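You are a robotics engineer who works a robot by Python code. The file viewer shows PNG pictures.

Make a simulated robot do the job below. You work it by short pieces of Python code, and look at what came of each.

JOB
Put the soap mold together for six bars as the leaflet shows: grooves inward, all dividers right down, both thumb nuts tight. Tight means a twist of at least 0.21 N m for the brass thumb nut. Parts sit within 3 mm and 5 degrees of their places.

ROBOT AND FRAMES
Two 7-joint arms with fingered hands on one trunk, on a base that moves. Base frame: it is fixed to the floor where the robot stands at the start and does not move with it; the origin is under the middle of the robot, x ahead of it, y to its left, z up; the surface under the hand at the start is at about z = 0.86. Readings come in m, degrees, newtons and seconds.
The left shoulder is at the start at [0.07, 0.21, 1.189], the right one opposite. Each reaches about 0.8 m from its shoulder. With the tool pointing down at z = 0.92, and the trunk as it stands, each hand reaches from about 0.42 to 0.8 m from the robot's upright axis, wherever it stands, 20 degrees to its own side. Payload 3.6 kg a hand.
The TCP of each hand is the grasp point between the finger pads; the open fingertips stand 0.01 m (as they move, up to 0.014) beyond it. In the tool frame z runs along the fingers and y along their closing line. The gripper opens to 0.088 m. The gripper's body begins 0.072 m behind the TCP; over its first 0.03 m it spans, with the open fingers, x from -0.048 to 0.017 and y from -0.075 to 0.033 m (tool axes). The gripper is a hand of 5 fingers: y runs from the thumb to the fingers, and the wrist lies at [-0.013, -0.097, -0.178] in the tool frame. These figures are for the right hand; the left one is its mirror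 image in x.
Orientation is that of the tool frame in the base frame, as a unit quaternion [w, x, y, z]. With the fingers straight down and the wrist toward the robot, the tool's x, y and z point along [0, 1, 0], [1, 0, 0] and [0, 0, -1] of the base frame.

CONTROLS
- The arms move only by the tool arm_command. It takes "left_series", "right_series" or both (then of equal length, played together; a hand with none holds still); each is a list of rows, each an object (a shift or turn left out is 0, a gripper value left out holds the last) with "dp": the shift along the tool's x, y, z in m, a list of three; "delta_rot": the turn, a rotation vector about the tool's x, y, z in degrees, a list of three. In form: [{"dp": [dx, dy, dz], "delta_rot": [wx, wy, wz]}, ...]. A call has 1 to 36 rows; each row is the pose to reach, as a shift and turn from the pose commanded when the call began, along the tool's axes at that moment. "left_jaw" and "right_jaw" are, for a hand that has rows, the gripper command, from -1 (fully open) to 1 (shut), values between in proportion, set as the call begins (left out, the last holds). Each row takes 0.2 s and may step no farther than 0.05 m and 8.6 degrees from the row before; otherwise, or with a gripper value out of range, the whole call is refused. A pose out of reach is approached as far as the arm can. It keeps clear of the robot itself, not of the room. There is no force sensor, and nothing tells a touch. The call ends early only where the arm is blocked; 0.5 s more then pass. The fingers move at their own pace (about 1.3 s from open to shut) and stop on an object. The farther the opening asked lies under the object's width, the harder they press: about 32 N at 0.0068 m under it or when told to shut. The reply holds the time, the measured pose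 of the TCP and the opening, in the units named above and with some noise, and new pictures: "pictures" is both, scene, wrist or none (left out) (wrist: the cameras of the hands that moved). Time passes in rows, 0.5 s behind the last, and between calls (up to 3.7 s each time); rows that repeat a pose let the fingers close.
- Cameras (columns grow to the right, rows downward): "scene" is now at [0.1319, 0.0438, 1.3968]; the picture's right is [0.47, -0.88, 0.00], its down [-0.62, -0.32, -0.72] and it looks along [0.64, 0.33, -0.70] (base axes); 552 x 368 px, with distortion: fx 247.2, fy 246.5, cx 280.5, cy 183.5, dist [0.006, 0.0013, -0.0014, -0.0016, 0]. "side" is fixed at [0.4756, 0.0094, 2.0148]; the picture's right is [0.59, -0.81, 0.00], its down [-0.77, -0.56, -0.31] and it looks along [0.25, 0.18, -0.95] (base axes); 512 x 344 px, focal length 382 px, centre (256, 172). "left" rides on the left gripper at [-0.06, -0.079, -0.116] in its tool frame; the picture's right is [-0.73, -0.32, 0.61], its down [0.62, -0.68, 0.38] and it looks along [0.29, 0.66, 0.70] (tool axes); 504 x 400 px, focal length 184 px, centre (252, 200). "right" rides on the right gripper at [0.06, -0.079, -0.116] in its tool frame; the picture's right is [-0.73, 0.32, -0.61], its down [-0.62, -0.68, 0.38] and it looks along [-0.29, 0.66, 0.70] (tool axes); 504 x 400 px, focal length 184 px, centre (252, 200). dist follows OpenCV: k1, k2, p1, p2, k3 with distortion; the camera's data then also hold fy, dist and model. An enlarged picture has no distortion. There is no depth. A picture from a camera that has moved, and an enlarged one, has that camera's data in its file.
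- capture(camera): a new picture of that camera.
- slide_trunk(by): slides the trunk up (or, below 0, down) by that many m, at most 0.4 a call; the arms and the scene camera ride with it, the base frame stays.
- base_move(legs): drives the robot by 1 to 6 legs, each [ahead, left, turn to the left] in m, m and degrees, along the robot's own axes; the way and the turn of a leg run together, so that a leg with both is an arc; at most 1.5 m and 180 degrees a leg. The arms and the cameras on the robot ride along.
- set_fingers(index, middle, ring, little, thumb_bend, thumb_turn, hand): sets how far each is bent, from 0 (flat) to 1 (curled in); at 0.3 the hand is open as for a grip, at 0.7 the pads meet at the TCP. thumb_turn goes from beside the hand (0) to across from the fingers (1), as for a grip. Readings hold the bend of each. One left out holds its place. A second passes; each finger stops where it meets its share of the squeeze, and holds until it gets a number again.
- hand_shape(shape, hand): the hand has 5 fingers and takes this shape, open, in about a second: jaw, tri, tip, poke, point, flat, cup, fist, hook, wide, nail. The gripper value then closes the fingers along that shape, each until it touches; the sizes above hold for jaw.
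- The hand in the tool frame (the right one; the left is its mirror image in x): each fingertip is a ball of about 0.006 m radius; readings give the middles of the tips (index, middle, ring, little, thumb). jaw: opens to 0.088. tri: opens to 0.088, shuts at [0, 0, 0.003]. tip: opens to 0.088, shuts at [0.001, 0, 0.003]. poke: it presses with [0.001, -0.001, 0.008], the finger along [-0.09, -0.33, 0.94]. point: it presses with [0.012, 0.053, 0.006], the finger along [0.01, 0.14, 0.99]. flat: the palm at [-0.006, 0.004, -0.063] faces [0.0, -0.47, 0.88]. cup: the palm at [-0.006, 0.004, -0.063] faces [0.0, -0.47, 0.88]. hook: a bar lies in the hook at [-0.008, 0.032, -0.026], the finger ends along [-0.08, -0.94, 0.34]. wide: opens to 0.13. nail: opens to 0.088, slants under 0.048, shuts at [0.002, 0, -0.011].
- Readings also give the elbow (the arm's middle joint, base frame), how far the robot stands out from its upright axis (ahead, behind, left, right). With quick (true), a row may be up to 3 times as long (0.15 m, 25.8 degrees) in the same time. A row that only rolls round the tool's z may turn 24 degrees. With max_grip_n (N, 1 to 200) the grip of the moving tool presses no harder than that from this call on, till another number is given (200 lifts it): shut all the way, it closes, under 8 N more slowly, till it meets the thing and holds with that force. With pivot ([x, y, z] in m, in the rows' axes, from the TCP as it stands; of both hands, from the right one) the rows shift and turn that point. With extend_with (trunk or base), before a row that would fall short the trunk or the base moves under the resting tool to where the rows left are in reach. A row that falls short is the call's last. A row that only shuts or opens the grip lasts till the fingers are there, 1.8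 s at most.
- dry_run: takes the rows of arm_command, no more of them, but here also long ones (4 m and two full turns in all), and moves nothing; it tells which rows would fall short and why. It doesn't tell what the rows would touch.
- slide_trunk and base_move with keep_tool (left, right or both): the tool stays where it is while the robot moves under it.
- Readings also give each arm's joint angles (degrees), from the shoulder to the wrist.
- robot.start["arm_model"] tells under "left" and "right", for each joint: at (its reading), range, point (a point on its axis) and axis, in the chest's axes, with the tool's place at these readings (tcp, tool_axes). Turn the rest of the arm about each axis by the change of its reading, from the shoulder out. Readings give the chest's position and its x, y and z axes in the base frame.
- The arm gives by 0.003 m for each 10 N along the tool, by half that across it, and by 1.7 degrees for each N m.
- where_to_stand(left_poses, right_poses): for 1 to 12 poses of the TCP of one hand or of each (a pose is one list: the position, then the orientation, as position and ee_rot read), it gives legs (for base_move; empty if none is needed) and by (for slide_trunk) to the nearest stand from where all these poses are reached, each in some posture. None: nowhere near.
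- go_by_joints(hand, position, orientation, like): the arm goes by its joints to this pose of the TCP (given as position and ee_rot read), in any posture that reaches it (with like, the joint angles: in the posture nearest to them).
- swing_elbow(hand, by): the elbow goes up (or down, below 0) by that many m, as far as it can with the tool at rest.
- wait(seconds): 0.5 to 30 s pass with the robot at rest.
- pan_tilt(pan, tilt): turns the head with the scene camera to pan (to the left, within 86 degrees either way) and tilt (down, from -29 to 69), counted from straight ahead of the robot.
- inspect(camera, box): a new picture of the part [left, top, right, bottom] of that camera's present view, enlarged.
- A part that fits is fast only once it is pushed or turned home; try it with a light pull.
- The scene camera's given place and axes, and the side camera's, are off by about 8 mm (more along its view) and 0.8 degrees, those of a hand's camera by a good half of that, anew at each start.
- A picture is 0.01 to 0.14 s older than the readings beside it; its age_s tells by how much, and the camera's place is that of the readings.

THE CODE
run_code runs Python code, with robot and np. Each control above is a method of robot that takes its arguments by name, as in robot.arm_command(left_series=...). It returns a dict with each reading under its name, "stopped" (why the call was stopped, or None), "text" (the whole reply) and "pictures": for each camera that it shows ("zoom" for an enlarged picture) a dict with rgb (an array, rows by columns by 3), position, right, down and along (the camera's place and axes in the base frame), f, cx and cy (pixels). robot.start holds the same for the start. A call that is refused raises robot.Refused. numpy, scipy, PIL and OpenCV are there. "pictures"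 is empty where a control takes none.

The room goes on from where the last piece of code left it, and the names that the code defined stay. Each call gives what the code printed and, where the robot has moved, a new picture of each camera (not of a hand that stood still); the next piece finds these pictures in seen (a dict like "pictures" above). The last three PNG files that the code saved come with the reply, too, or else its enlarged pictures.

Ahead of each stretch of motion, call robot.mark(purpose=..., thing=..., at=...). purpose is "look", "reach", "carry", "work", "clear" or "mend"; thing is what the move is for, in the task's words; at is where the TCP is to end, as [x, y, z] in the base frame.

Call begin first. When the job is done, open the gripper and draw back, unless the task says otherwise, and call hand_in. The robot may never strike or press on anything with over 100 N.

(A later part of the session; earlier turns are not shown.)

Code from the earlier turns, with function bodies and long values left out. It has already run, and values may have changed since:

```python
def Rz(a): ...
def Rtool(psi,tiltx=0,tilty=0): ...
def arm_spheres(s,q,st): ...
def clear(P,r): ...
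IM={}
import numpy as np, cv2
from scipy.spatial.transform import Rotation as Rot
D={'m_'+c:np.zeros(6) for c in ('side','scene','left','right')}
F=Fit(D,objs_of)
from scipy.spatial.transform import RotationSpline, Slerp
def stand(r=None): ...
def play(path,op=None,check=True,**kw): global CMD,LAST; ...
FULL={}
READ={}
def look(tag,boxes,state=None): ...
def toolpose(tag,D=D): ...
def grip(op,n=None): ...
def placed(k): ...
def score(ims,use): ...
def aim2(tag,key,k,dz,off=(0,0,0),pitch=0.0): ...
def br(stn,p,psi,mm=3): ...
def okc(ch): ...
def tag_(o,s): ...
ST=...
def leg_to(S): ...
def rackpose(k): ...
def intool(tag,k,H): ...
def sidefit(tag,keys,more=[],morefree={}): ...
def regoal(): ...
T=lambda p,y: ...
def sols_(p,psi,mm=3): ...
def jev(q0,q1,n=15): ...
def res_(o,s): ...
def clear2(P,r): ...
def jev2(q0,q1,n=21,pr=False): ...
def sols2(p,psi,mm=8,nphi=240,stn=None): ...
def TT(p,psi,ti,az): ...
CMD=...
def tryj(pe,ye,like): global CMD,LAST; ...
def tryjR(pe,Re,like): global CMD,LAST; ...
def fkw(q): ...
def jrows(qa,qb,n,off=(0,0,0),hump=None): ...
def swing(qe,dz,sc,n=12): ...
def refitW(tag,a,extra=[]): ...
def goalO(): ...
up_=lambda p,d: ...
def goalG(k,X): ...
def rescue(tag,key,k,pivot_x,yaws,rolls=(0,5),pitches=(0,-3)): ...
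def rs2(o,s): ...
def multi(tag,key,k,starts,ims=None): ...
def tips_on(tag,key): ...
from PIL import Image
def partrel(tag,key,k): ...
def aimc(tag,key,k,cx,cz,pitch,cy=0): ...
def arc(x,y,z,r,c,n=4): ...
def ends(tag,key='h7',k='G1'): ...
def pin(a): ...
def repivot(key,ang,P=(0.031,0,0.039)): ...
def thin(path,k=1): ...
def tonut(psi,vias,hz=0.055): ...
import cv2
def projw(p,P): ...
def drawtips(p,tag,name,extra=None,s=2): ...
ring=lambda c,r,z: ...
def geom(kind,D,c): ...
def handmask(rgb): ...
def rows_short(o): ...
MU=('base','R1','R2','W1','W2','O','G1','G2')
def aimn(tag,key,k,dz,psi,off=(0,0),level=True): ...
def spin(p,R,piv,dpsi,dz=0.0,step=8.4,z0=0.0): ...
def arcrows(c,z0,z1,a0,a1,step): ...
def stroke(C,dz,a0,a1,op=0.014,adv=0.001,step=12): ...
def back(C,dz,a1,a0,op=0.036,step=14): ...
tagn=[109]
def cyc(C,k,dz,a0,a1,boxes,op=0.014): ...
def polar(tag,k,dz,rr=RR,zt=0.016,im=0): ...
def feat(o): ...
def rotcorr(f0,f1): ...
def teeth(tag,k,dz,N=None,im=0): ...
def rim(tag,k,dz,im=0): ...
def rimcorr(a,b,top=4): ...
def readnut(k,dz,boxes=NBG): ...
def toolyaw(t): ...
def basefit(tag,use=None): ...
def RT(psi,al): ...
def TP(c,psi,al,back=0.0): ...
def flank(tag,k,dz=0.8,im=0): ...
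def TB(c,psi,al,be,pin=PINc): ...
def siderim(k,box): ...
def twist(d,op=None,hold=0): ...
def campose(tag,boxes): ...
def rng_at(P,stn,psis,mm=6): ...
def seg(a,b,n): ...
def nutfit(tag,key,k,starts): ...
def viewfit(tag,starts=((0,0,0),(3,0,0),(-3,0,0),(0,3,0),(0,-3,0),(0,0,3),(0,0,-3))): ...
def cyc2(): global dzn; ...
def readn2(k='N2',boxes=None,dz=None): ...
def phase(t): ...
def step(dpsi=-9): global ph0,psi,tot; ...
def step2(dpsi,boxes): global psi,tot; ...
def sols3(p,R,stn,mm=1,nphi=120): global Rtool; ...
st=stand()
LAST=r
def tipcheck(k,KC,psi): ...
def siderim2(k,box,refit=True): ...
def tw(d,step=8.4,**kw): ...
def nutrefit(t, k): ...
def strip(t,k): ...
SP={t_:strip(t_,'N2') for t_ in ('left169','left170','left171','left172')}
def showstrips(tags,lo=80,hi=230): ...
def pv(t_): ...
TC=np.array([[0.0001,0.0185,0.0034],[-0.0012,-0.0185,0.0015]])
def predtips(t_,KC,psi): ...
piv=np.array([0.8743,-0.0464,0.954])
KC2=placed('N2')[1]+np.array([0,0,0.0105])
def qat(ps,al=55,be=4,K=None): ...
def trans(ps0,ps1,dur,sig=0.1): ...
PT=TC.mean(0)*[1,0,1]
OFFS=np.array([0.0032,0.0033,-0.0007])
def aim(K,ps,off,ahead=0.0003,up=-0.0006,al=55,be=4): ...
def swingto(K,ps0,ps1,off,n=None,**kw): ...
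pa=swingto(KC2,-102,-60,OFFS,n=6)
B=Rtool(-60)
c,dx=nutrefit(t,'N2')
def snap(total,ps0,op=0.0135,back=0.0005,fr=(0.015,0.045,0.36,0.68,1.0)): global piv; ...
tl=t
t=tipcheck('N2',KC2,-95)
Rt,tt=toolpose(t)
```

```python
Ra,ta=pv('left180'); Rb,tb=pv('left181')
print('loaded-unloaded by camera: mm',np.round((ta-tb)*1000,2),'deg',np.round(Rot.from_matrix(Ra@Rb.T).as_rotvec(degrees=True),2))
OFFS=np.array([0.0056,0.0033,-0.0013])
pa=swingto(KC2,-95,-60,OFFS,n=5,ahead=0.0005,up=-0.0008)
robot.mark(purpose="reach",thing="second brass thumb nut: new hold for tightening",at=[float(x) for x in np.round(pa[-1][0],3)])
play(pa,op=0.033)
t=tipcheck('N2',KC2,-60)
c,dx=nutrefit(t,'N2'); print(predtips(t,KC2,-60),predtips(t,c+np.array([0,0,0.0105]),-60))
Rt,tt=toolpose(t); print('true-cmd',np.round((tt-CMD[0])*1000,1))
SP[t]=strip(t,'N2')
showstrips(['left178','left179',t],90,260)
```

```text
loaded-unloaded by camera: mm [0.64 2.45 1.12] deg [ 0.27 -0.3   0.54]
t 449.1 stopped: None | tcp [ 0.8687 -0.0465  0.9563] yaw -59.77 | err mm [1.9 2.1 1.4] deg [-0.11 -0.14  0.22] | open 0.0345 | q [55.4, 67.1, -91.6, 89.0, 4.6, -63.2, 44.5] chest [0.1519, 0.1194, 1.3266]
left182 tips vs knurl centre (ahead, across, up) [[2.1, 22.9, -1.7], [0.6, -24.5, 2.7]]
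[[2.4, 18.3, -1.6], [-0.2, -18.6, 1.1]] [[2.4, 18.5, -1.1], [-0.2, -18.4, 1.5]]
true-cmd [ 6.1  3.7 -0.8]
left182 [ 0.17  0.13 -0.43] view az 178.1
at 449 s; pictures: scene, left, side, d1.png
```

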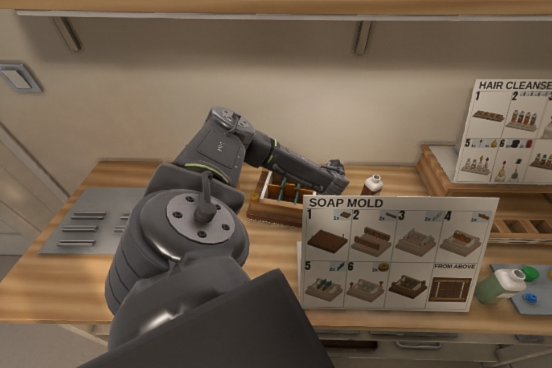

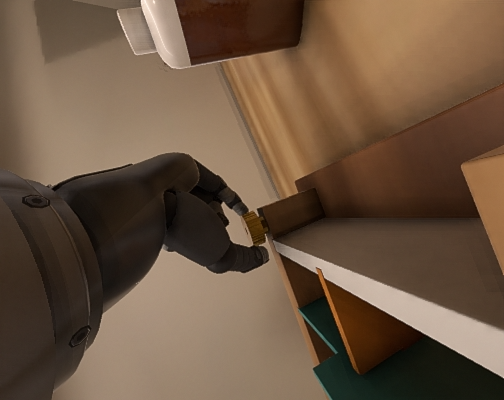

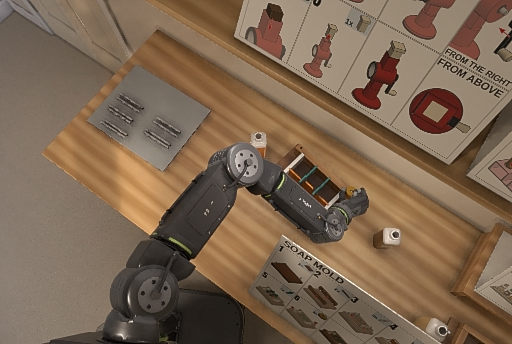

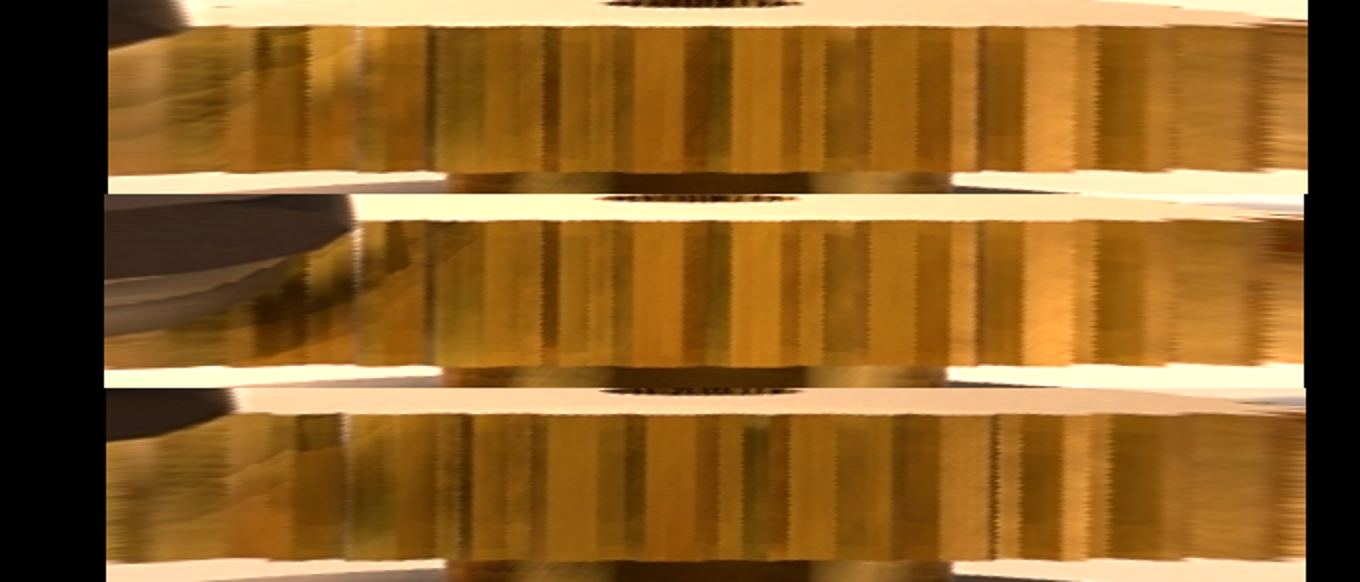

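```python
def snap(total,ps0,op=0.0135,back=0.0005,dz=0.0,side=0.0,fr=(0.015,0.045,0.36,0.68,1.0)):
    global piv
    B=Rtool(ps0); p0=CMD[0]-back*B[:,0]+side*B[:,1]+np.array([0,0,dz]); R0=CMD[1]; piv=p0+R0@PT
    pa=[(piv+Rz(total*u)@(p0-piv),Rz(total*u)@R0) for u in fr]
    ok=okc(spin(p0,R0,piv,total,step=8.0))[0]
    if not ok: print('not reachable'); return False
    play(pa,op=op,check=False,quick=True); print('  tips',LAST['left_fingertips'][0],LAST['left_fingertips'][4])
    return True
robot.mark(purpose="work",thing="second brass thumb nut: tighten",at=[float(x) for x in np.round(CMD[0],3)])
snap(-35,-60,back=0.0003,dz=-0.0004)
t=tipcheck('N2',KC2,-95); SP[t]=strip(t,'N2'); tl=t
grip(0.036)
t=tipcheck('N2',KC2,-95); SP[t]=strip(t,'N2')
Rt,tt=toolpose(t); print('true-cmd',np.round((tt-CMD[0])*1000,1))
Ra,ta=pv(tl); Rb,tb=pv(t)
print('loaded-unloaded by camera: mm',np.round((ta-tb)*1000,2),'deg',np.round(Rot.from_matrix(Ra@Rb.T).as_rotvec(degrees=True),2))
showstrips(['left180','left181',tl,t],60,230)
```

```text
t 450.8 stopped: None | tcp [ 0.8678 -0.0443  0.9551] yaw -94.29 | err mm [1.6 3.4 0.6] deg [-0.09 -0.08  0.7 ] | open 0.014 | q [49.5, 79.1, -91.2, 91.2, -24.4, -27.1, 51.4] chest [0.1501, 0.1202, 1.3274]
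  tips [0.0014, 0.0179, 0.0051] [0.0017, -0.0106, 0.0029]
left183 tips vs knurl centre (ahead, across, up) [[7.6, 20.3, 1.9], [5.5, -8.0, 5.1]]
left183 [-0.39  0.68 -0.01] view az 143.6
t 451.8 stopped: None | tcp [ 0.8687 -0.0459  0.9545] yaw -94.50 | err mm [2.5 1.8 0. ] deg [ 0.02 -0.08  0.5 ] | open 0.0358 | q [49.4, 79.0, -91.1, 91.0, -24.7, -26.9, 51.5] chest [0.1518, 0.1207, 1.3265]
left184 tips vs knurl centre (ahead, across, up) [[7.4, 26.8, -0.7], [5.9, -21.7, 3.5]]
left184 [ 0.02 -0.34  0.49] view az 143.3
true-cmd [11.1 -0.2  1.2]
loaded-unloaded by camera: mm [-1.93  0.53  1.56] deg [-0.15  0.24  0.34]
at 452 s; pictures: scene, left, side, d1.png
```

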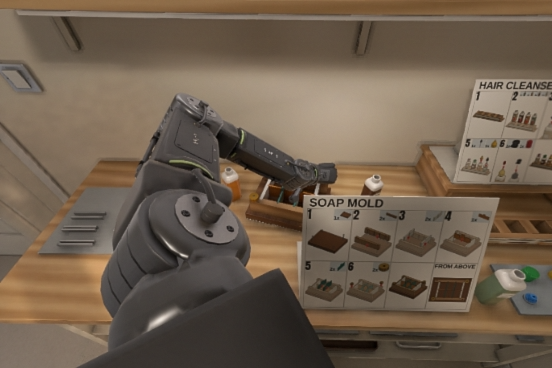

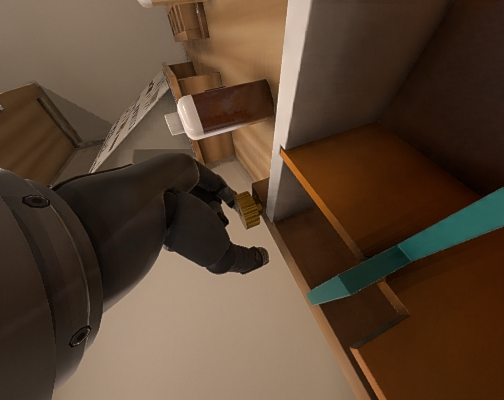

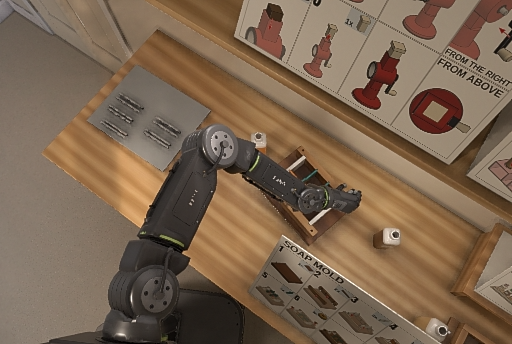

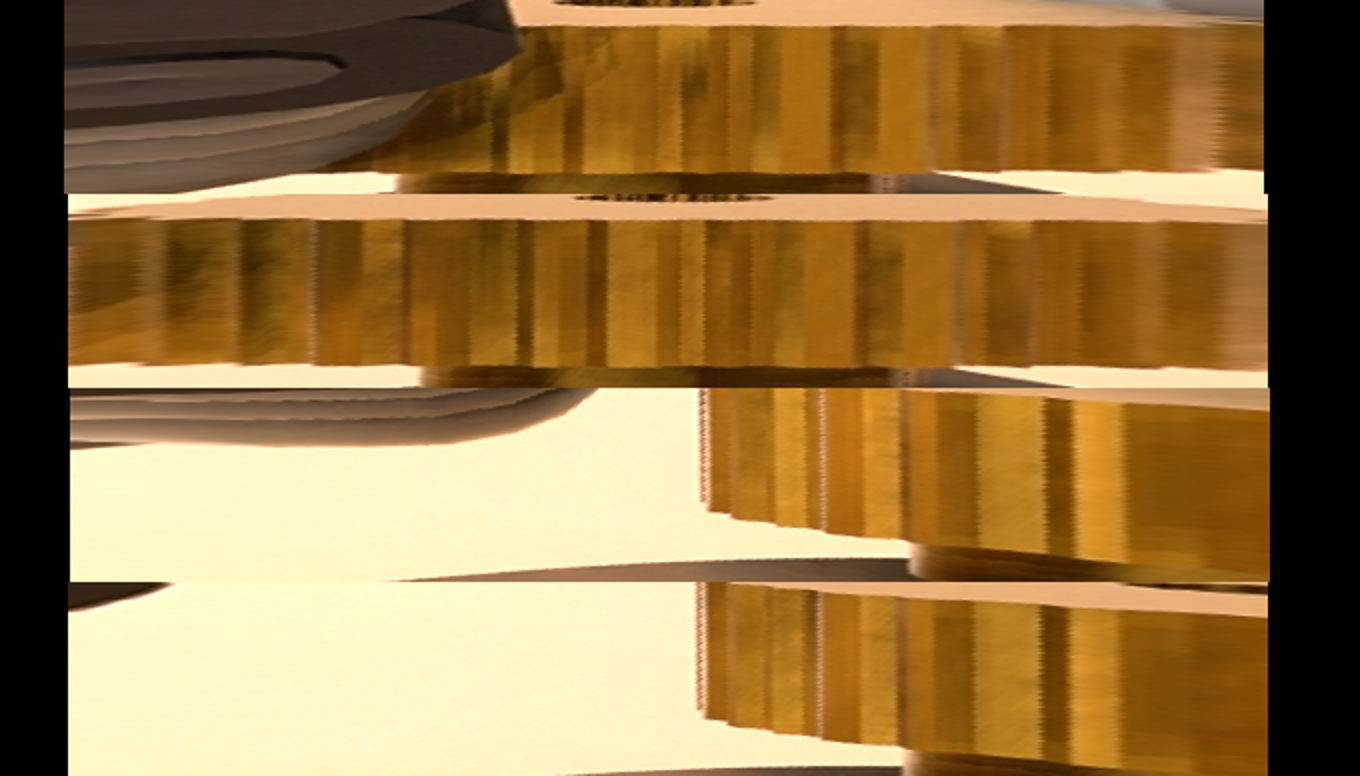

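```python
b_2=D['base'].copy()
def refit_base(t,nprior,rng=((0,0,0),)):
    b0=D['base'].copy(); best=None
    for s in rng:
        D['base'][:]=b0; D['base'][:2]+=np.array(s[:2])*1e-3; D['base'][3]+=np.radians(s[2]); D['n_'+t][:]=nprior
        F.run([FULL[t]],{'base':(None,np.array([0.02,0.02,1e-5,0.2,1e-5,1e-5]))},rads=(14,10,8,5,3),use=list(MU),verbose=False)
        sc=score([FULL[t]],list(MU))
        if best is None or sc>best[0]: best=(sc,D['base'].copy())
    D['base'][:]=best[1]; D['n_'+t][:]=nprior
    F.run([FULL[t]]+IM[t],{'base':(None,np.array([0.01,0.01,1e-5,0.1,1e-5,1e-5])),'n_'+t:(nprior,np.array([0.0007,0.0007,0.001,0.002,0.002,0.002]))},rads=(8,5,3,2),use=list(MU),verbose=False)
    print('score',best[0],'base',np.round(D['base'][:2]*1000,1),round(np.degrees(D['base'][3]),2),'moved',np.round((D['base']-b0)[:2]*1000,1),round(np.degrees(D['base'][3]-b0[3]),2),'n',np.round(D['n_'+t][:3]*1000,2),np.round(np.degrees(D['n_'+t][3:]),2))
refit_base('left184',D['n_left181'].copy(),[(0,0,0),(-4,-2,-2),(-8,-3,-4),(-6,-2,-6),(-10,-4,-6),(-4,0,-4)])
print(placed('N2')[1],placed('N1')[1])
F.draw(FULL['left184'],'d2.png',use=list(MU)+['N2'])
look('left185',[[206,166,290,233],[220,110,440,300]],ST); D['n_left185'][:]=D['n_left184']; viewfit('left185'); tagn[0]=186
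SP['left185']=strip('left185','N2')
showstrips(['left181','left182','left185'],60,230)
```

```text
score 240.70688530495943 base [808.   62.3] 76.5 moved [-9.2 -2.1] -4.73 n [2.49 1.38 0.2 ] [-0.09  0.04  0.32]
[ 0.855  -0.0509  0.942 ] [0.7608 0.1744 0.9421]
left185 [ 0.6   0.59 -0.07] view az 137.2
at 452 s; pictures: d2.png, d1.png
```

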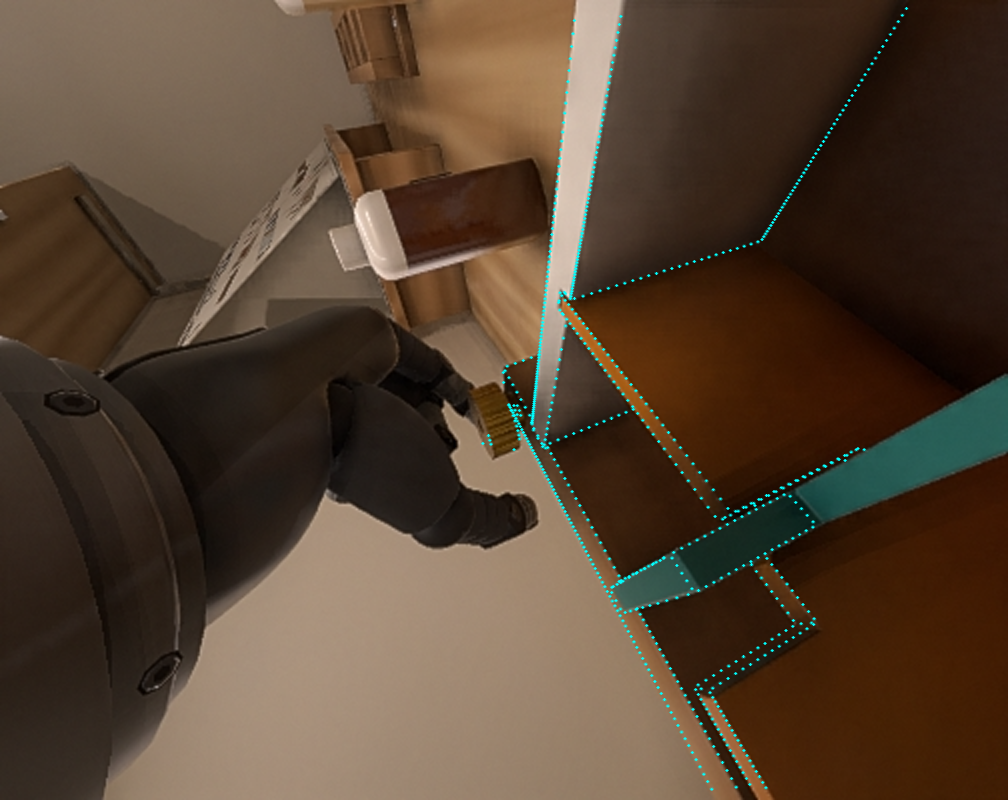

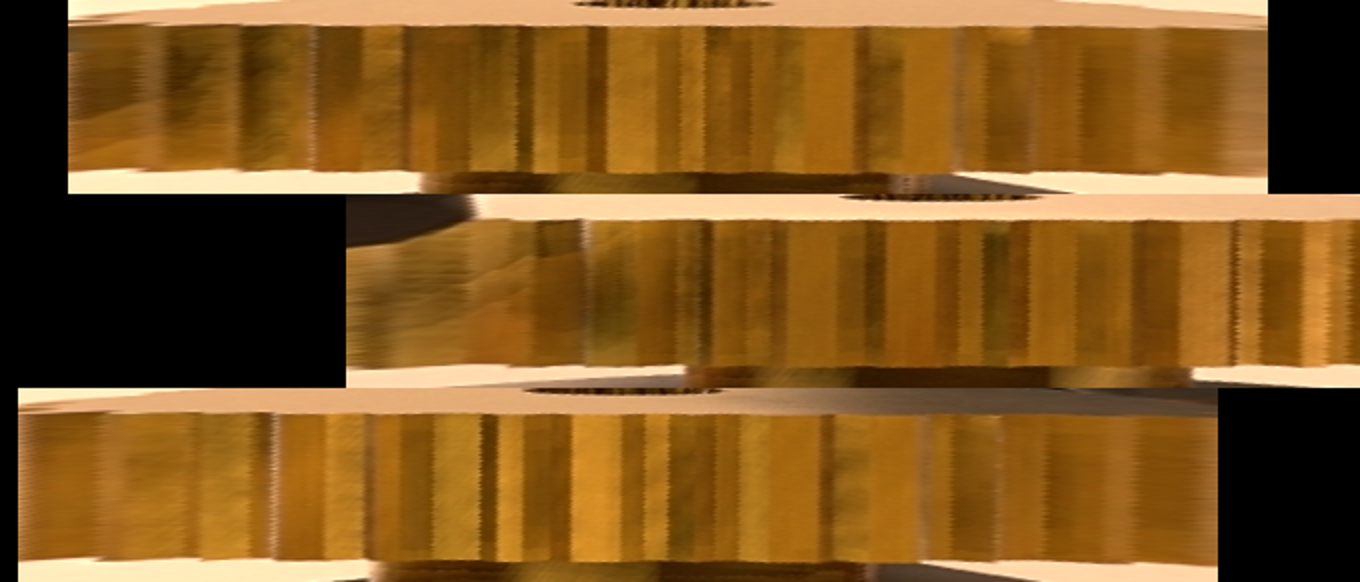

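```python
for k in READ:
    r=READ[k]
    if k.startswith('left') and r['left_opening']<0.026:
        n=int(''.join(ch for ch in k if ch.isdigit()))
        if n<95 and n%3==0:
            ft=np.array(r['left_fingertips'])*1000
            print(k,r['time_s'],r['left_shape'],'op %.1f'%(r['left_opening']*1000),'i',ft[0].round(1),'m',ft[1].round(1),'t',ft[4].round(1))
keep=D['base'].copy(); D['base'][:2]=[0.8118,0.0619]; D['base'][3]=np.radians(86.41); N2o=placed('N2')[1].copy(); N1o=placed('N1')[1].copy(); D['base'][:]=keep
print('orig',N1o,N2o,'now',placed('N1')[1],placed('N2')[1])
A=robot.start['arm_model']['left']; print(A if not isinstance(A,dict) else {k:v for k,v in A.items()})
```

```text
left6 25.6 jaw op 11.6 i [-1.1 13.5  2.7] m [ 8.6 10.5  3.1] t [ -2.8 -14.5   2.1]
left12 43.9 tri op 9.4 i [-8.  11.5  3.1] m [ 7.1 10.8  3.4] t [ -0.8 -14.9   1.8]
left15 53.0 tri op 14.0 i [-6.5 12.3  2.8] m [ 6.4 14.6  3.2] t [  0.1 -15.2   2.6]
left18 60.1 tri op 15.8 i [-7.6 13.1  2.6] m [ 6.6 13.4  3. ] t [  0.9 -15.    1.7]
left21 65.6 tri op 14.9 i [-7.2 12.4  3.7] m [ 7.7 12.9  2.8] t [ -0.2 -14.6   2. ]
left24 68.7 tri op 14.9 i [-6.7 12.   2.2] m [ 7.3 11.8  2.8] t [  1.3 -14.5   1.7]
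left27 73.3 tri op 15.7 i [-7.2 11.2  3.5] m [ 7.2 11.7  3.4] t [  1.  -16.1   1.8]
left30 91.1 tri op 13.1 i [-7.  12.8  2.4] m [ 6.8 12.1  3.2] t [  0.7 -15.    3.3]
left33 96.8 tri op 13.6 i [-6.1 11.8  3.1] m [ 7.3 11.8  3.2] t [  0.1 -15.8   3.1]
left36 101.4 tri op 13.8 i [-8.1 12.7  2.9] m [ 6.9 11.2  3.7] t [  0.3 -15.5   3.2]
left42 113.1 tri op 2.1 i [-7.5  7.9  4.1] m [7.3 7.7 3.8] t [-0.4 -9.7  3.1]
left45 122.5 tri op 0.0 i [-7.1  3.4  3.3] m [6.6 6.8 3.3] t [ 0.9 -7.1  3.1]
left48 125.9 tri op 0.0 i [-7.1  3.4  3.3] m [7.  5.3 2.4] t [ 0.2 -6.8  2.3]
left54 145.5 tri op 6.2 i [-7.1  8.2  3.3] m [7.4 8.7 3. ] t [-0.1 -9.5  2.2]
left60 162.6 tri op 0.0 i [-7.3  4.4  3.2] m [5.9 3.5 2.8] t [-0.6 -6.8  2.3]
left63 169.7 tri op 0.0 i [-7.7  4.9  2.8] m [8.5 2.7 3.8] t [ 0.3 -7.1  1.6]
left66 171.9 tri op 0.0 i [-7.7  4.9  2.8] m [8.5 2.7 3.8] t [ 0.3 -7.1  1.6]
left69 180.1 tri op 24.0 i [-6.8 17.5  2.6] m [ 7.5 17.2  2.6] t [ -0.2 -18.6   2. ]
left72 189.7 tri op 0.1 i [-6.7  2.5  3.1] m [8.2 4.7 3.1] t [ 3.6 -6.5  1.5]
left75 190.5 fingers op 0.1 i [-8.5  7.   3.7] m [10.1 11.9  4.1] t [ 0.5 -3.1  0.8]
left78 194.5 fingers op 0.1 i [-8.6  7.6  5. ] m [11.4  9.2  3.8] t [ 0.5 -3.1  0.8]
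left81 197.3 fingers op 0.1 i [-8.6  7.6  5. ] m [11.4  9.2  3.8] t [ 0.5 -3.1  0.8]
left84 205.4 tri op 17.3 i [-7.1 14.2  2.8] m [ 7.1 14.8  3.9] t [ -0.2 -15.9   3.1]
left87 215.5 fingers op 0.2 i [-6.1  5.   3.1] m [9.4 5.3 2.4] t [ 0.3 -6.8  1.9]
left90 216.4 fingers op 0.2 i [-5.1 -3.1 -1.8] m [ 9.6 -3.1 -4.8] t [ -1.1 -14.    4. ]
left93 220.4 fingers op 0.2 i [-4.3 -5.  -3. ] m [ 8.2 -3.4 -5.9] t [ -0.2 -15.7   3.7]
orig [0.746  0.1642 0.9421] [ 0.8776 -0.0415  0.942 ] now [0.7608 0.1744 0.9421] [ 0.855  -0.0509  0.942 ]
{'at': [29.68, 131.21, -29.97, 130.42, 107.51, -37.65, 22.84], 'range': [[-66.0, 170.0], [-23.0, 147.0], [-147.0, 147.0], [2.0, 144.0], [-164.0, 164.0], [-81.0, 81.0], [-172.0, 172.0]], 'point': [[0.0678, 0.1406, 0.0005], [0.0678, 0.2086, 0.0006], [0.0377, 0.2777, 0.0533], [-0.0053, 0.4487, 0.1794], [0.0916, 0.4495, 0.1669], [0.2751, 0.4026, 0.1091], [0.3083, 0.4026, 0.0652]], 'axis': [[0.0, -1.0, -0.0014], [0.8679, -0.0007, 0.4968], [0.3273, -0.7514, -0.5729], [-0.1098, 0.572, -0.8129], [-0.9267, 0.2368, 0.2918], [-0.3097, -0.9211, -0.2361], [-0.6038, -0.0013, 0.7971]], 'slides': [False, False, False, False, False, False, False], 'tcp': [0.3724, 0.3903, -0.0685], 'tool_axes': [[0.0003, 1.0, 0.0018], [1.0, -0.0003, 0.0025], [0.0025, 0.0018, -1.0]]}
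at 452 s; pictures: none, as the robot has not moved
```

```python
KC2=placed('N2')[1]+np.array([0,0,0.0105])
Rt,tt=toolpose('left185'); print('true-cmd',np.round((tt-CMD[0])*1000,1),predtips('left185',KC2,-95))
OFFS=np.array([0.0055,0.0037,-0.0008])
c0=CMD[0]+CMD[1]@PT; p1,R1=aim(KC2,-84,OFFS,ahead=-0.0003,up=-0.0006); c1=p1+R1@PT
B=Rtool(-95); d=c1-c0; da=(d@B[:,0])*B[:,0]; dr=d-da
pa=[]
for ua,ur,uo in [(0.25,0.6,0.2),(0.7,1,0.6),(1,1,1)]:
    R=Slerp([0,1],Rot.from_matrix([CMD[1],R1]))(uo).as_matrix(); pa.append((c0+ua*da+ur*dr-R@PT,R))
print(np.round(d@B*1000,1), clear(*arm_spheres('left',qat(-84,K=KC2),st)))
robot.mark(purpose="mend",thing="second brass thumb nut: slide the mold back to where it stood",at=[float(x) for x in np.round(pa[-1][0],3)])
play(pa)
def chk(k,KC,ps):
    t=tipcheck(k,KC,ps); c,dx=nutrefit(t,k); a=np.array(predtips(t,KC,ps)); b=np.array(predtips(t,c+np.array([0,0,0.0105]),ps))
    Rt,tt=toolpose(t); print('   centre of closed tips: by mold',a.mean(0).round(2),'by nut',b.mean(0).round(2),'| true-cmd',np.round((tt-CMD[0])*1000,1),'| n',np.round(D['n_'+t][:3]*1000,1),np.round(np.degrees(D['n_'+t][3:]),2))
    SP[t]=strip(t,k); return t,(a.mean(0)+b.mean(0))/2
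t,e=chk('N2',KC2,-84)
```

```text
true-cmd [ 5.   3.3 -0.7] [[18.6, 10.4, -2.0], [16.0, -26.5, 0.7]]
[-18.1   8.5  -0.1] (np.float64(0.03274817763016638), 'leaf')
t 453.0 stopped: None | tcp [ 0.8503 -0.0537  0.9549] yaw -83.37 | err mm [2.8 1.3 0.3] deg [0.29 0.27 0.65] | open 0.0358 | q [51.3, 75.6, -91.8, 96.0, -10.3, -42.9, 43.6] chest [0.1516, 0.1207, 1.3265]
left186 tips vs knurl centre (ahead, across, up) [[0.1, 24.6, -3.2], [-1.1, -23.9, 1.6]]
   centre of closed tips: by mold [-1.2   0.55 -0.9 ] by nut [-0.2   1.15 -0.8 ] | true-cmd [ 4.7  3.  -1.1] | n [1.4 1.8 0. ] [0.19 0.05 0.1 ]
left186 [ 0.23  1.17 -0.08] view az 154.7
at 453 s; pictures: scene, left, side, d1.png
```

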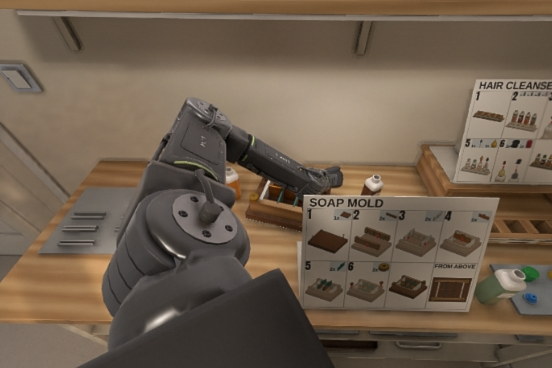

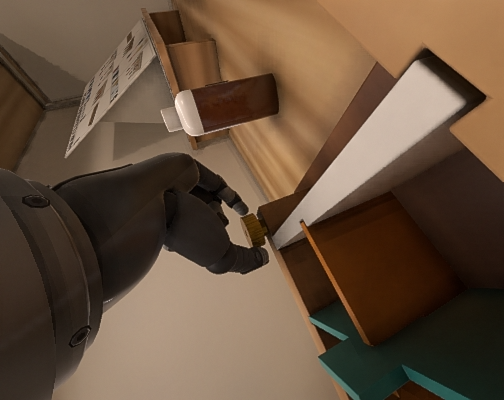

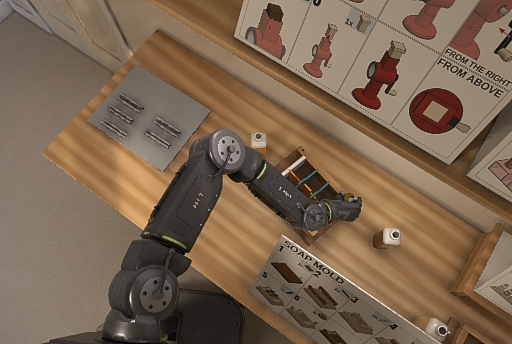

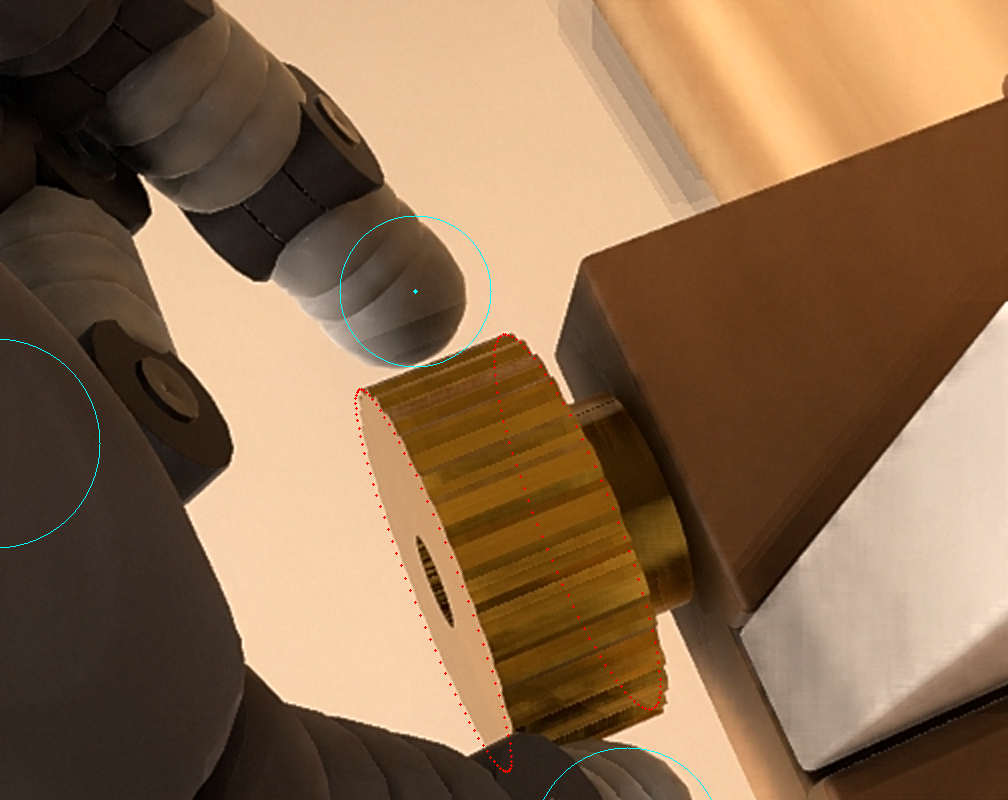

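```python
grip(0.0135,20); print(LAST['left_fingertips'][0],LAST['left_fingertips'][4])
t,e=chk('N2',KC2,-84)
```

```text
t 454.2 stopped: None | tcp [ 0.8508 -0.0534  0.955 ] yaw -83.42 | err mm [3.3 1.6 0.4] deg [0.45 0.28 0.6 ] | open 0.0228 | q [51.3, 75.6, -91.8, 95.9, -10.2, -42.9, 43.6] chest [0.1521, 0.1209, 1.3255]
[-0.0014, 0.014, 0.0019] [-0.0005, -0.0188, 0.0022]
left187 tips vs knurl centre (ahead, across, up) [[-1.9, 14.1, -2.2], [-1.4, -18.5, 0.8]]
   centre of closed tips: by mold [-1.1  0.2 -0.8] by nut [-0.2   0.55 -0.65] | true-cmd [ 4.8  3.4 -1. ] | n [ 1.6  1.5 -0.2] [0.15 0.02 0.18]
left187 [ 0.08  0.92 -0.15] view az 154.6
at 454 s; pictures: scene, left, side, d1.png
```

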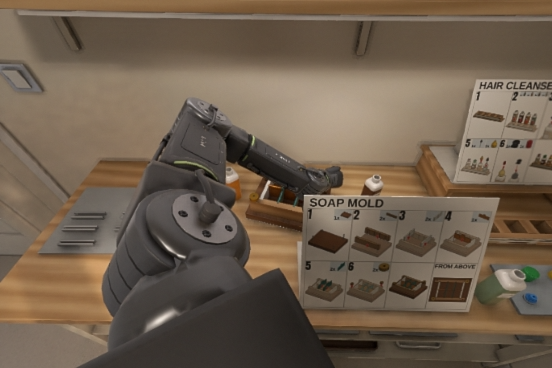

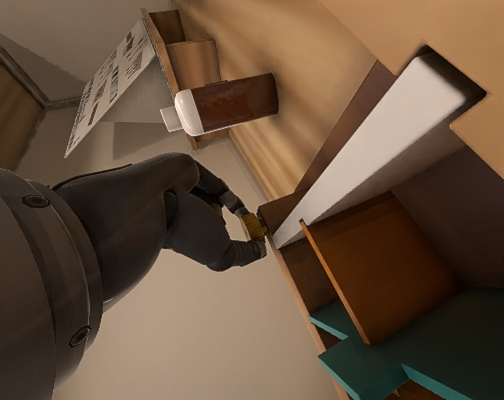

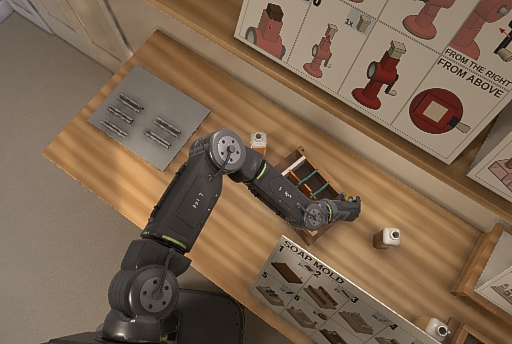

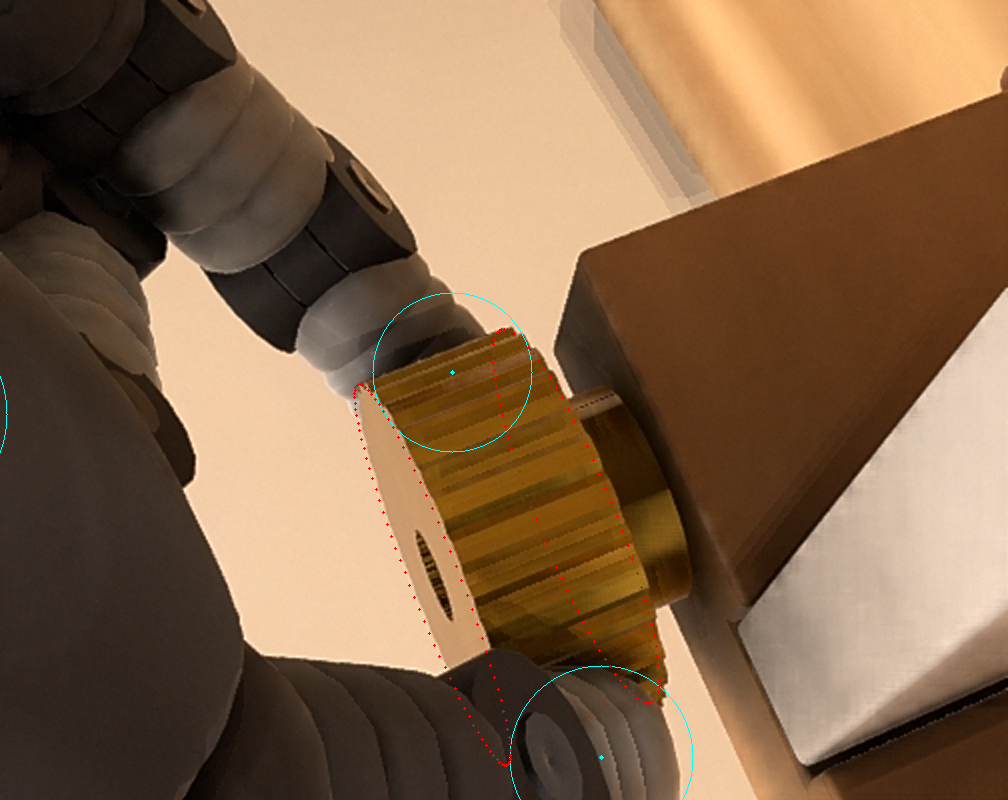

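```python
dv=(N2o-placed('N2')[1]); dv[2]=0; L=np.linalg.norm(dv); u_=dv/L
p0,R0=CMD
pa=[(p0+u_*(L+0.003)*f,R0) for f in (0.15,0.45,0.8,1.0)]
robot.mark(purpose="mend",thing="soap mold: slide it back to where it stood",at=[float(x) for x in np.round(pa[-1][0],3)])
play(pa); print(LAST['left_fingertips'][0],LAST['left_fingertips'][4])
t='left%d'%tagn[0]; tagn[0]+=1
look(t,[[210,185,294,252],[220,110,440,300]],ST)
D['base'][:2]+=dv[:2]/2; D['base'][3]+=np.radians(5.5)
refit_base(t,D['n_left187'].copy(),[(0,0,0),(-2,-1,-1),(-4,-2,-2),(-6,-2,-3),(2,1,1)])
KC2=placed('N2')[1]+np.array([0,0,0.0105]); print(placed('N2')[1],placed('N1')[1])
Rt,tt=toolpose(t); print('true-cmd',np.round((tt-CMD[0])*1000,1),predtips(t,KC2,-84))
tp=np.array(LAST['left_fingertips'])[[0,4]]@Rt.T+tt; print(np.round((tp-KC2)@Rtool(-84)*[1,1,-1]*1000,1))
drawtips(IM[t][0],t,'d1.png',np.r_[ring(KC2,0.0141,0.0055),ring(KC2,0.0141,-0.0055)])
```

```text
t 455.7 stopped: None | tcp [ 0.8743 -0.0453  0.9552] yaw -83.30 | err mm [ 1.4 -0.9  0.6] deg [ 0.17 -0.26  0.68] | open 0.0117 | q [50.8, 76.0, -91.0, 91.3, -11.8, -38.1, 45.1] chest [0.1504, 0.1186, 1.3261]
[-0.0013, 0.0044, 0.0006] [0.0016, -0.0003, -0.0016]
score 119.9557473520567 base [806.6  61.8] 77.77 moved [-12.7  -5.1] -4.23 n [2.54 1.12 0.22] [ 0.11 -0.19  0.03]
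[ 0.8561 -0.0503  0.942 ] [0.7569 0.1729 0.9421]
true-cmd [ 4.4 -0.  -0.8] [[24.7, 14.7, -1.8], [22.1, -22.2, 0.7]]
[[21.5  0.7 -0.5]
 [21.3 -3.7  3.5]]
at 456 s; pictures: scene, left, side, d1.png
```

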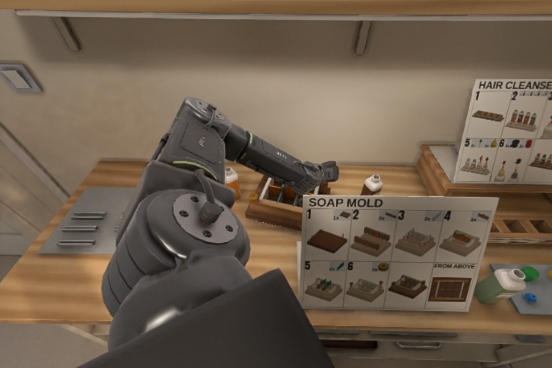

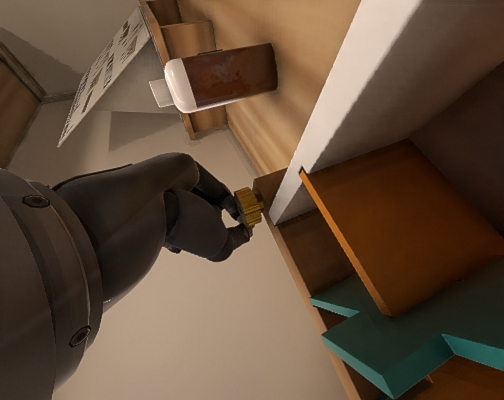

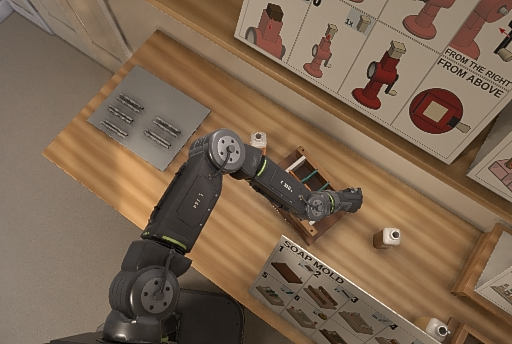

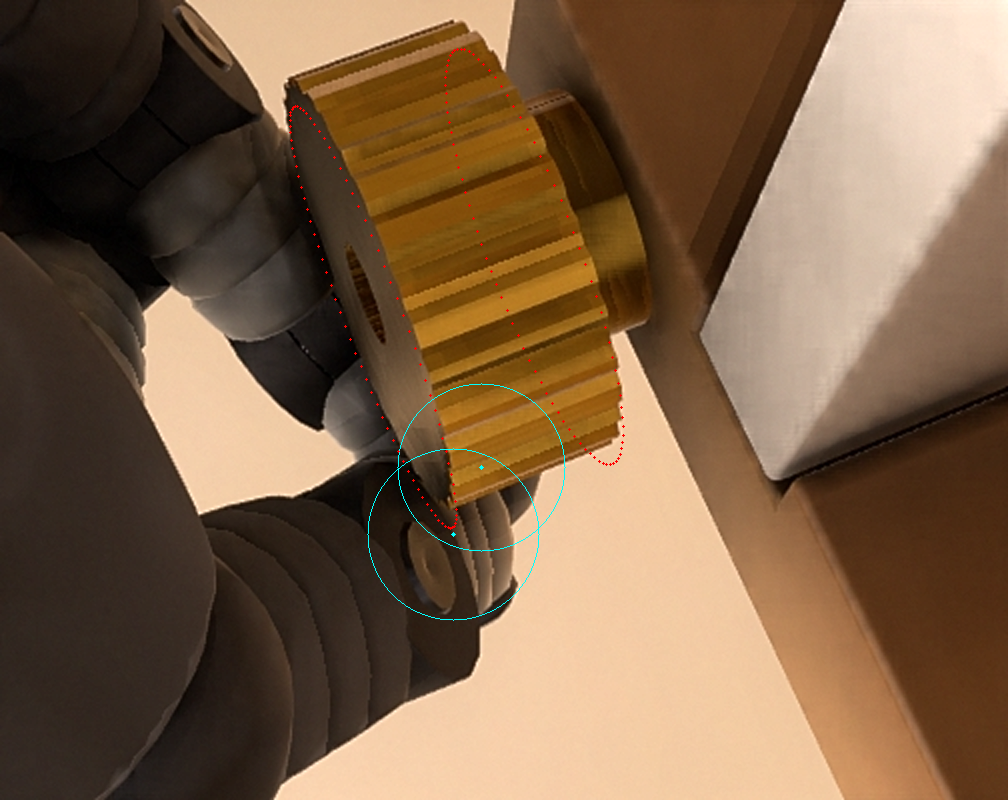

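```python
print([(k,READ[k]['time_s'],READ[k]['left_opening']) for k in READ if k.startswith('left') and int(k[4:]) in list(range(10,42))+list(range(97,104))+list(range(134,143))])
def crop(t,box,s):
    a=FULL[t]['rgb'][box[1]:box[3],box[0]:box[2]]; im=cv2.resize(np.ascontiguousarray(a),None,fx=s,fy=s,interpolation=cv2.INTER_CUBIC); im=np.clip(im.astype(float)*1.5,0,255).astype(np.uint8)
    cv2.putText(im,'%s %.1f'%(t,READ[t]['time_s']),(4,16),0,0.55,(0,255,255),1); 
    for x in range(0,im.shape[1],60): im[:,x]=(im[:,x]*0.5+[0,100,100]).astype(np.uint8)
    for y in range(0,im.shape[0],60): im[y]=(im[y]*0.5+[0,100,100]).astype(np.uint8)
    return im
r1=np.hstack([crop(t_,[215,190,295,260],5) for t_ in ['left99','left100','left101','left102']])
r2=np.hstack([crop(t_,[215,190,295,260],5) for t_ in ['left138','left140','left141','left142']])
Image.fromarray(np.vstack([r1,r2])).save('d1.png')
r3=np.hstack([crop(t_,[180,130,380,330],2) for t_ in ['left15','left18','left21','left24']])
r4=np.hstack([crop(t_,[180,130,380,330],2) for t_ in ['left30','left31','left33','left36']])
Image.fromarray(np.vstack([r3,r4])).save('d2.png')
```

```text
[('left10', 41.2, 0.0094), ('left11', 41.9, 0.0094), ('left12', 43.9, 0.0094), ('left13', 49.9, 0.0089), ('left14', 51.3, 0.0078), ('left15', 53.0, 0.014), ('left16', 56.6, 0.0161), ('left17', 58.0, 0.0169), ('left18', 60.1, 0.0158), ('left19', 63.0, 0.0145), ('left20', 64.5, 0.0149), ('left21', 65.6, 0.0149), ('left22', 66.1, 0.0149), ('left23', 66.6, 0.0149), ('left24', 68.7, 0.0149), ('left25', 70.0, 0.0137), ('left26', 71.4, 0.0136), ('left27', 73.3, 0.0157), ('left28', 79.9, 0.0313), ('left29', 83.4, 0.0162), ('left30', 91.1, 0.0131), ('left31', 93.7, 0.0136), ('left32', 95.3, 0.0136), ('left33', 96.8, 0.0136), ('left34', 98.4, 0.0135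), ('left35', 99.7, 0.0136), ('left36', 101.4, 0.0138), ('left37', 102.9, 0.0137), ('left38', 104.7, 0.0138), ('left39', 107.1, 0.0271), ('left40', 110.3, 0.0271), ('left41', 112.1, 0.0271), ('left97', 233.0, 0.0382), ('left98', 235.6, 0.0189), ('left99', 236.3, 0.0178), ('left100', 240.0, 0.0182), ('left101', 241.3, 0.0182), ('left102', 242.2, 0.0182), ('left103', 243.1, 0.0182), ('left134', 330.0, 0.0187), ('left135', 331.3, 0.0195), ('left136', 331.3, 0.0195), ('left137', 333.8, 0.0418), ('left138', 337.1, 0.0175), ('left140', 344.4, 0.0182), ('left141', 345.7, 0.0185), ('left142', 346.9, 0.0183)]
at 456 s; pictures: d1.png, d2.png
```

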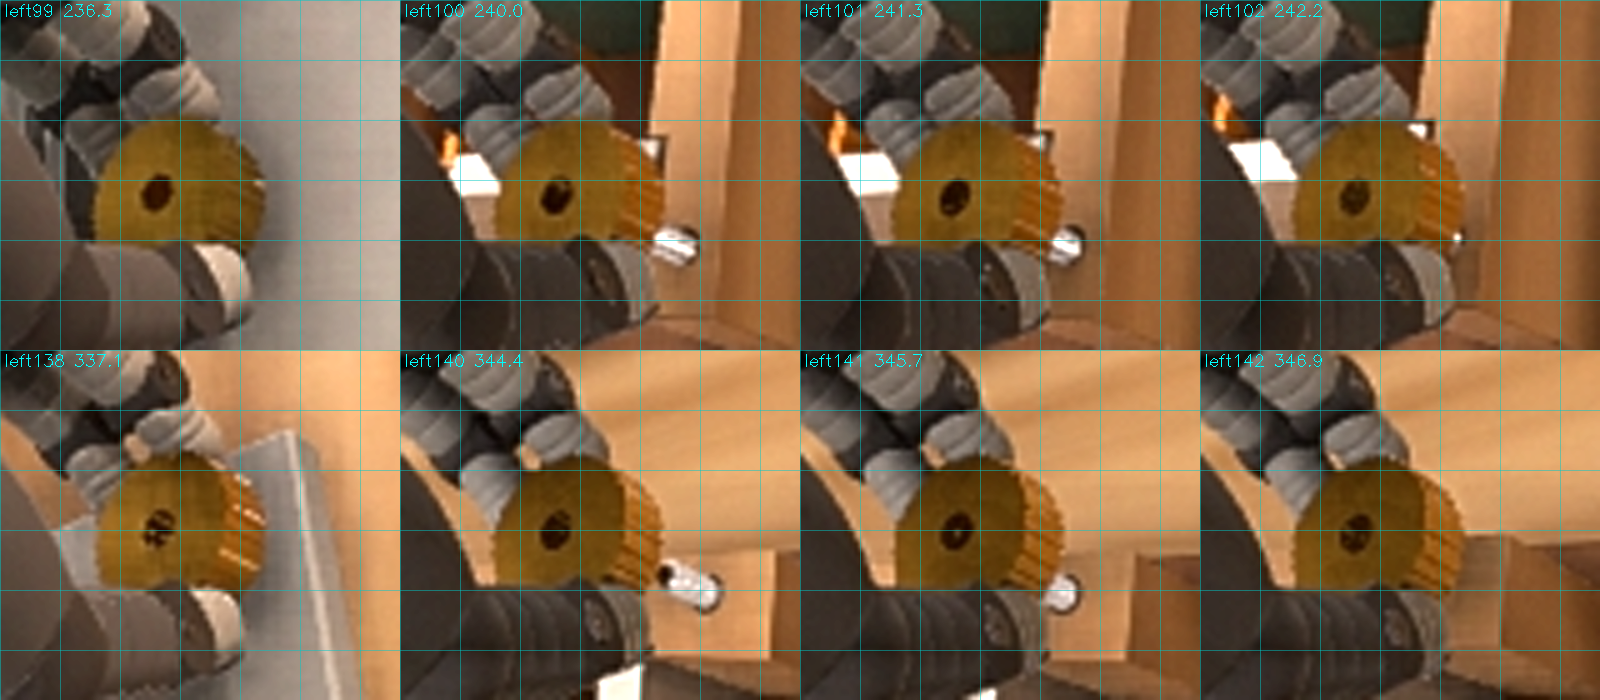

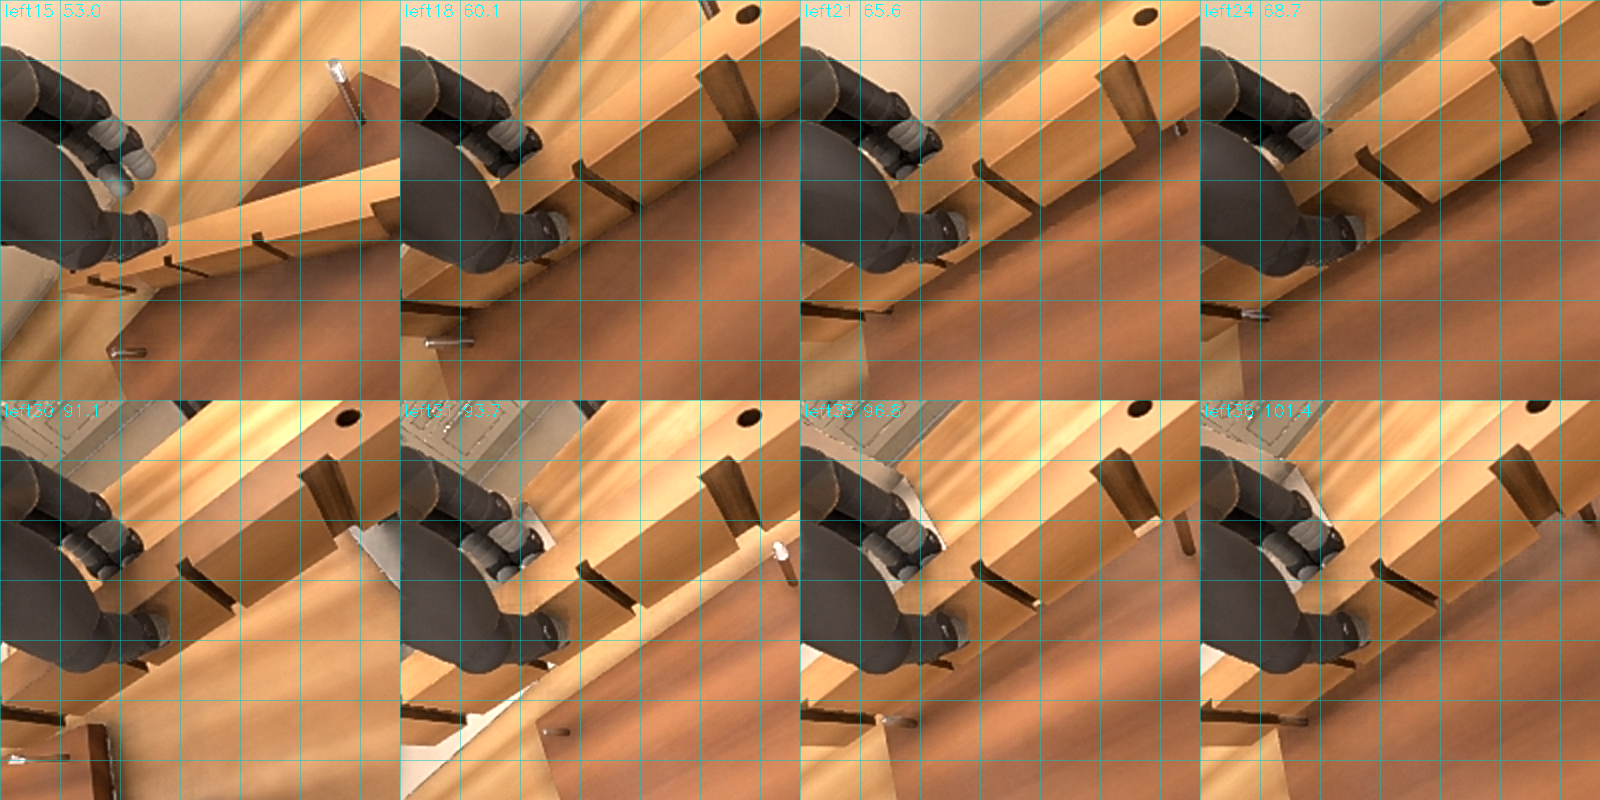

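```python
D['base'][:2]=[0.8080,0.0623]; D['base'][3]=np.radians(76.5)
KC2=placed('N2')[1]+np.array([0,0,0.0105])
OFFS=np.array([0.0047,0.0027,-0.0010])
c0=CMD[0]+CMD[1]@PT; p1,R1=aim(KC2,-77,OFFS,ahead=-0.0005,up=-0.0008); c1=p1+R1@PT
B=Rtool(-84); d=c1-c0; da=(d@B[:,0])*B[:,0]; dr=d-da
pa=[(CMD[0].copy(),CMD[1].copy())]
for ua,ur,uo in [(0.2,0.5,0.2),(0.6,0.9,0.6),(0.9,1,0.9),(1,1,1)]:
    R=Slerp([0,1],Rot.from_matrix([CMD[1],R1]))(uo).as_matrix(); pa.append((c0+ua*da+ur*dr-R@PT,R))
print(np.round(d@B*1000,1), clear(*arm_spheres('left',qat(-77,K=KC2),st)))
robot.mark(purpose="reach",thing="second brass thumb nut: new hold for the last tightening",at=[float(x) for x in np.round(pa[-1][0],3)])
play(pa,op=0.036,max_grip_n=200)
t,e=chk('N2',KC2,-77)
showstrips(['left185','left186',t],60,230)
print(clear(*arm_spheres('left',np.array(LAST['left_joint angles']),stand())[:2]))
```

```text
[-25.6   7.   -0. ] (np.float64(0.020473149405147564), 'leaf')
t 457.9 stopped: None | tcp [ 0.8523 -0.0527  0.9537] yaw -76.46 | err mm [ 4.1  1.5 -0.9] deg [0.11 0.06 0.54] | open 0.0339 | q [55.6, 73.3, -95.8, 95.5, -5.6, -50.4, 44.8] chest [0.1501, 0.1201, 1.3245]
left189 tips vs knurl centre (ahead, across, up) [[3.4, 23.2, -3.9], [2.0, -25.9, 0.8]]
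   centre of closed tips: by mold [ 1.5  -0.55 -1.5 ] by nut [ 2.35  0.25 -1.4 ] | true-cmd [ 6.5  3.6 -1.7] | n [2.  0.9 0.9] [0.09 0.01 0.1 ]
left189 [ 0.3   1.09 -0.09] view az 161.0
(np.float64(0.018853734202889952), 'leaf')
at 458 s; pictures: scene, left, side, d1.png
```

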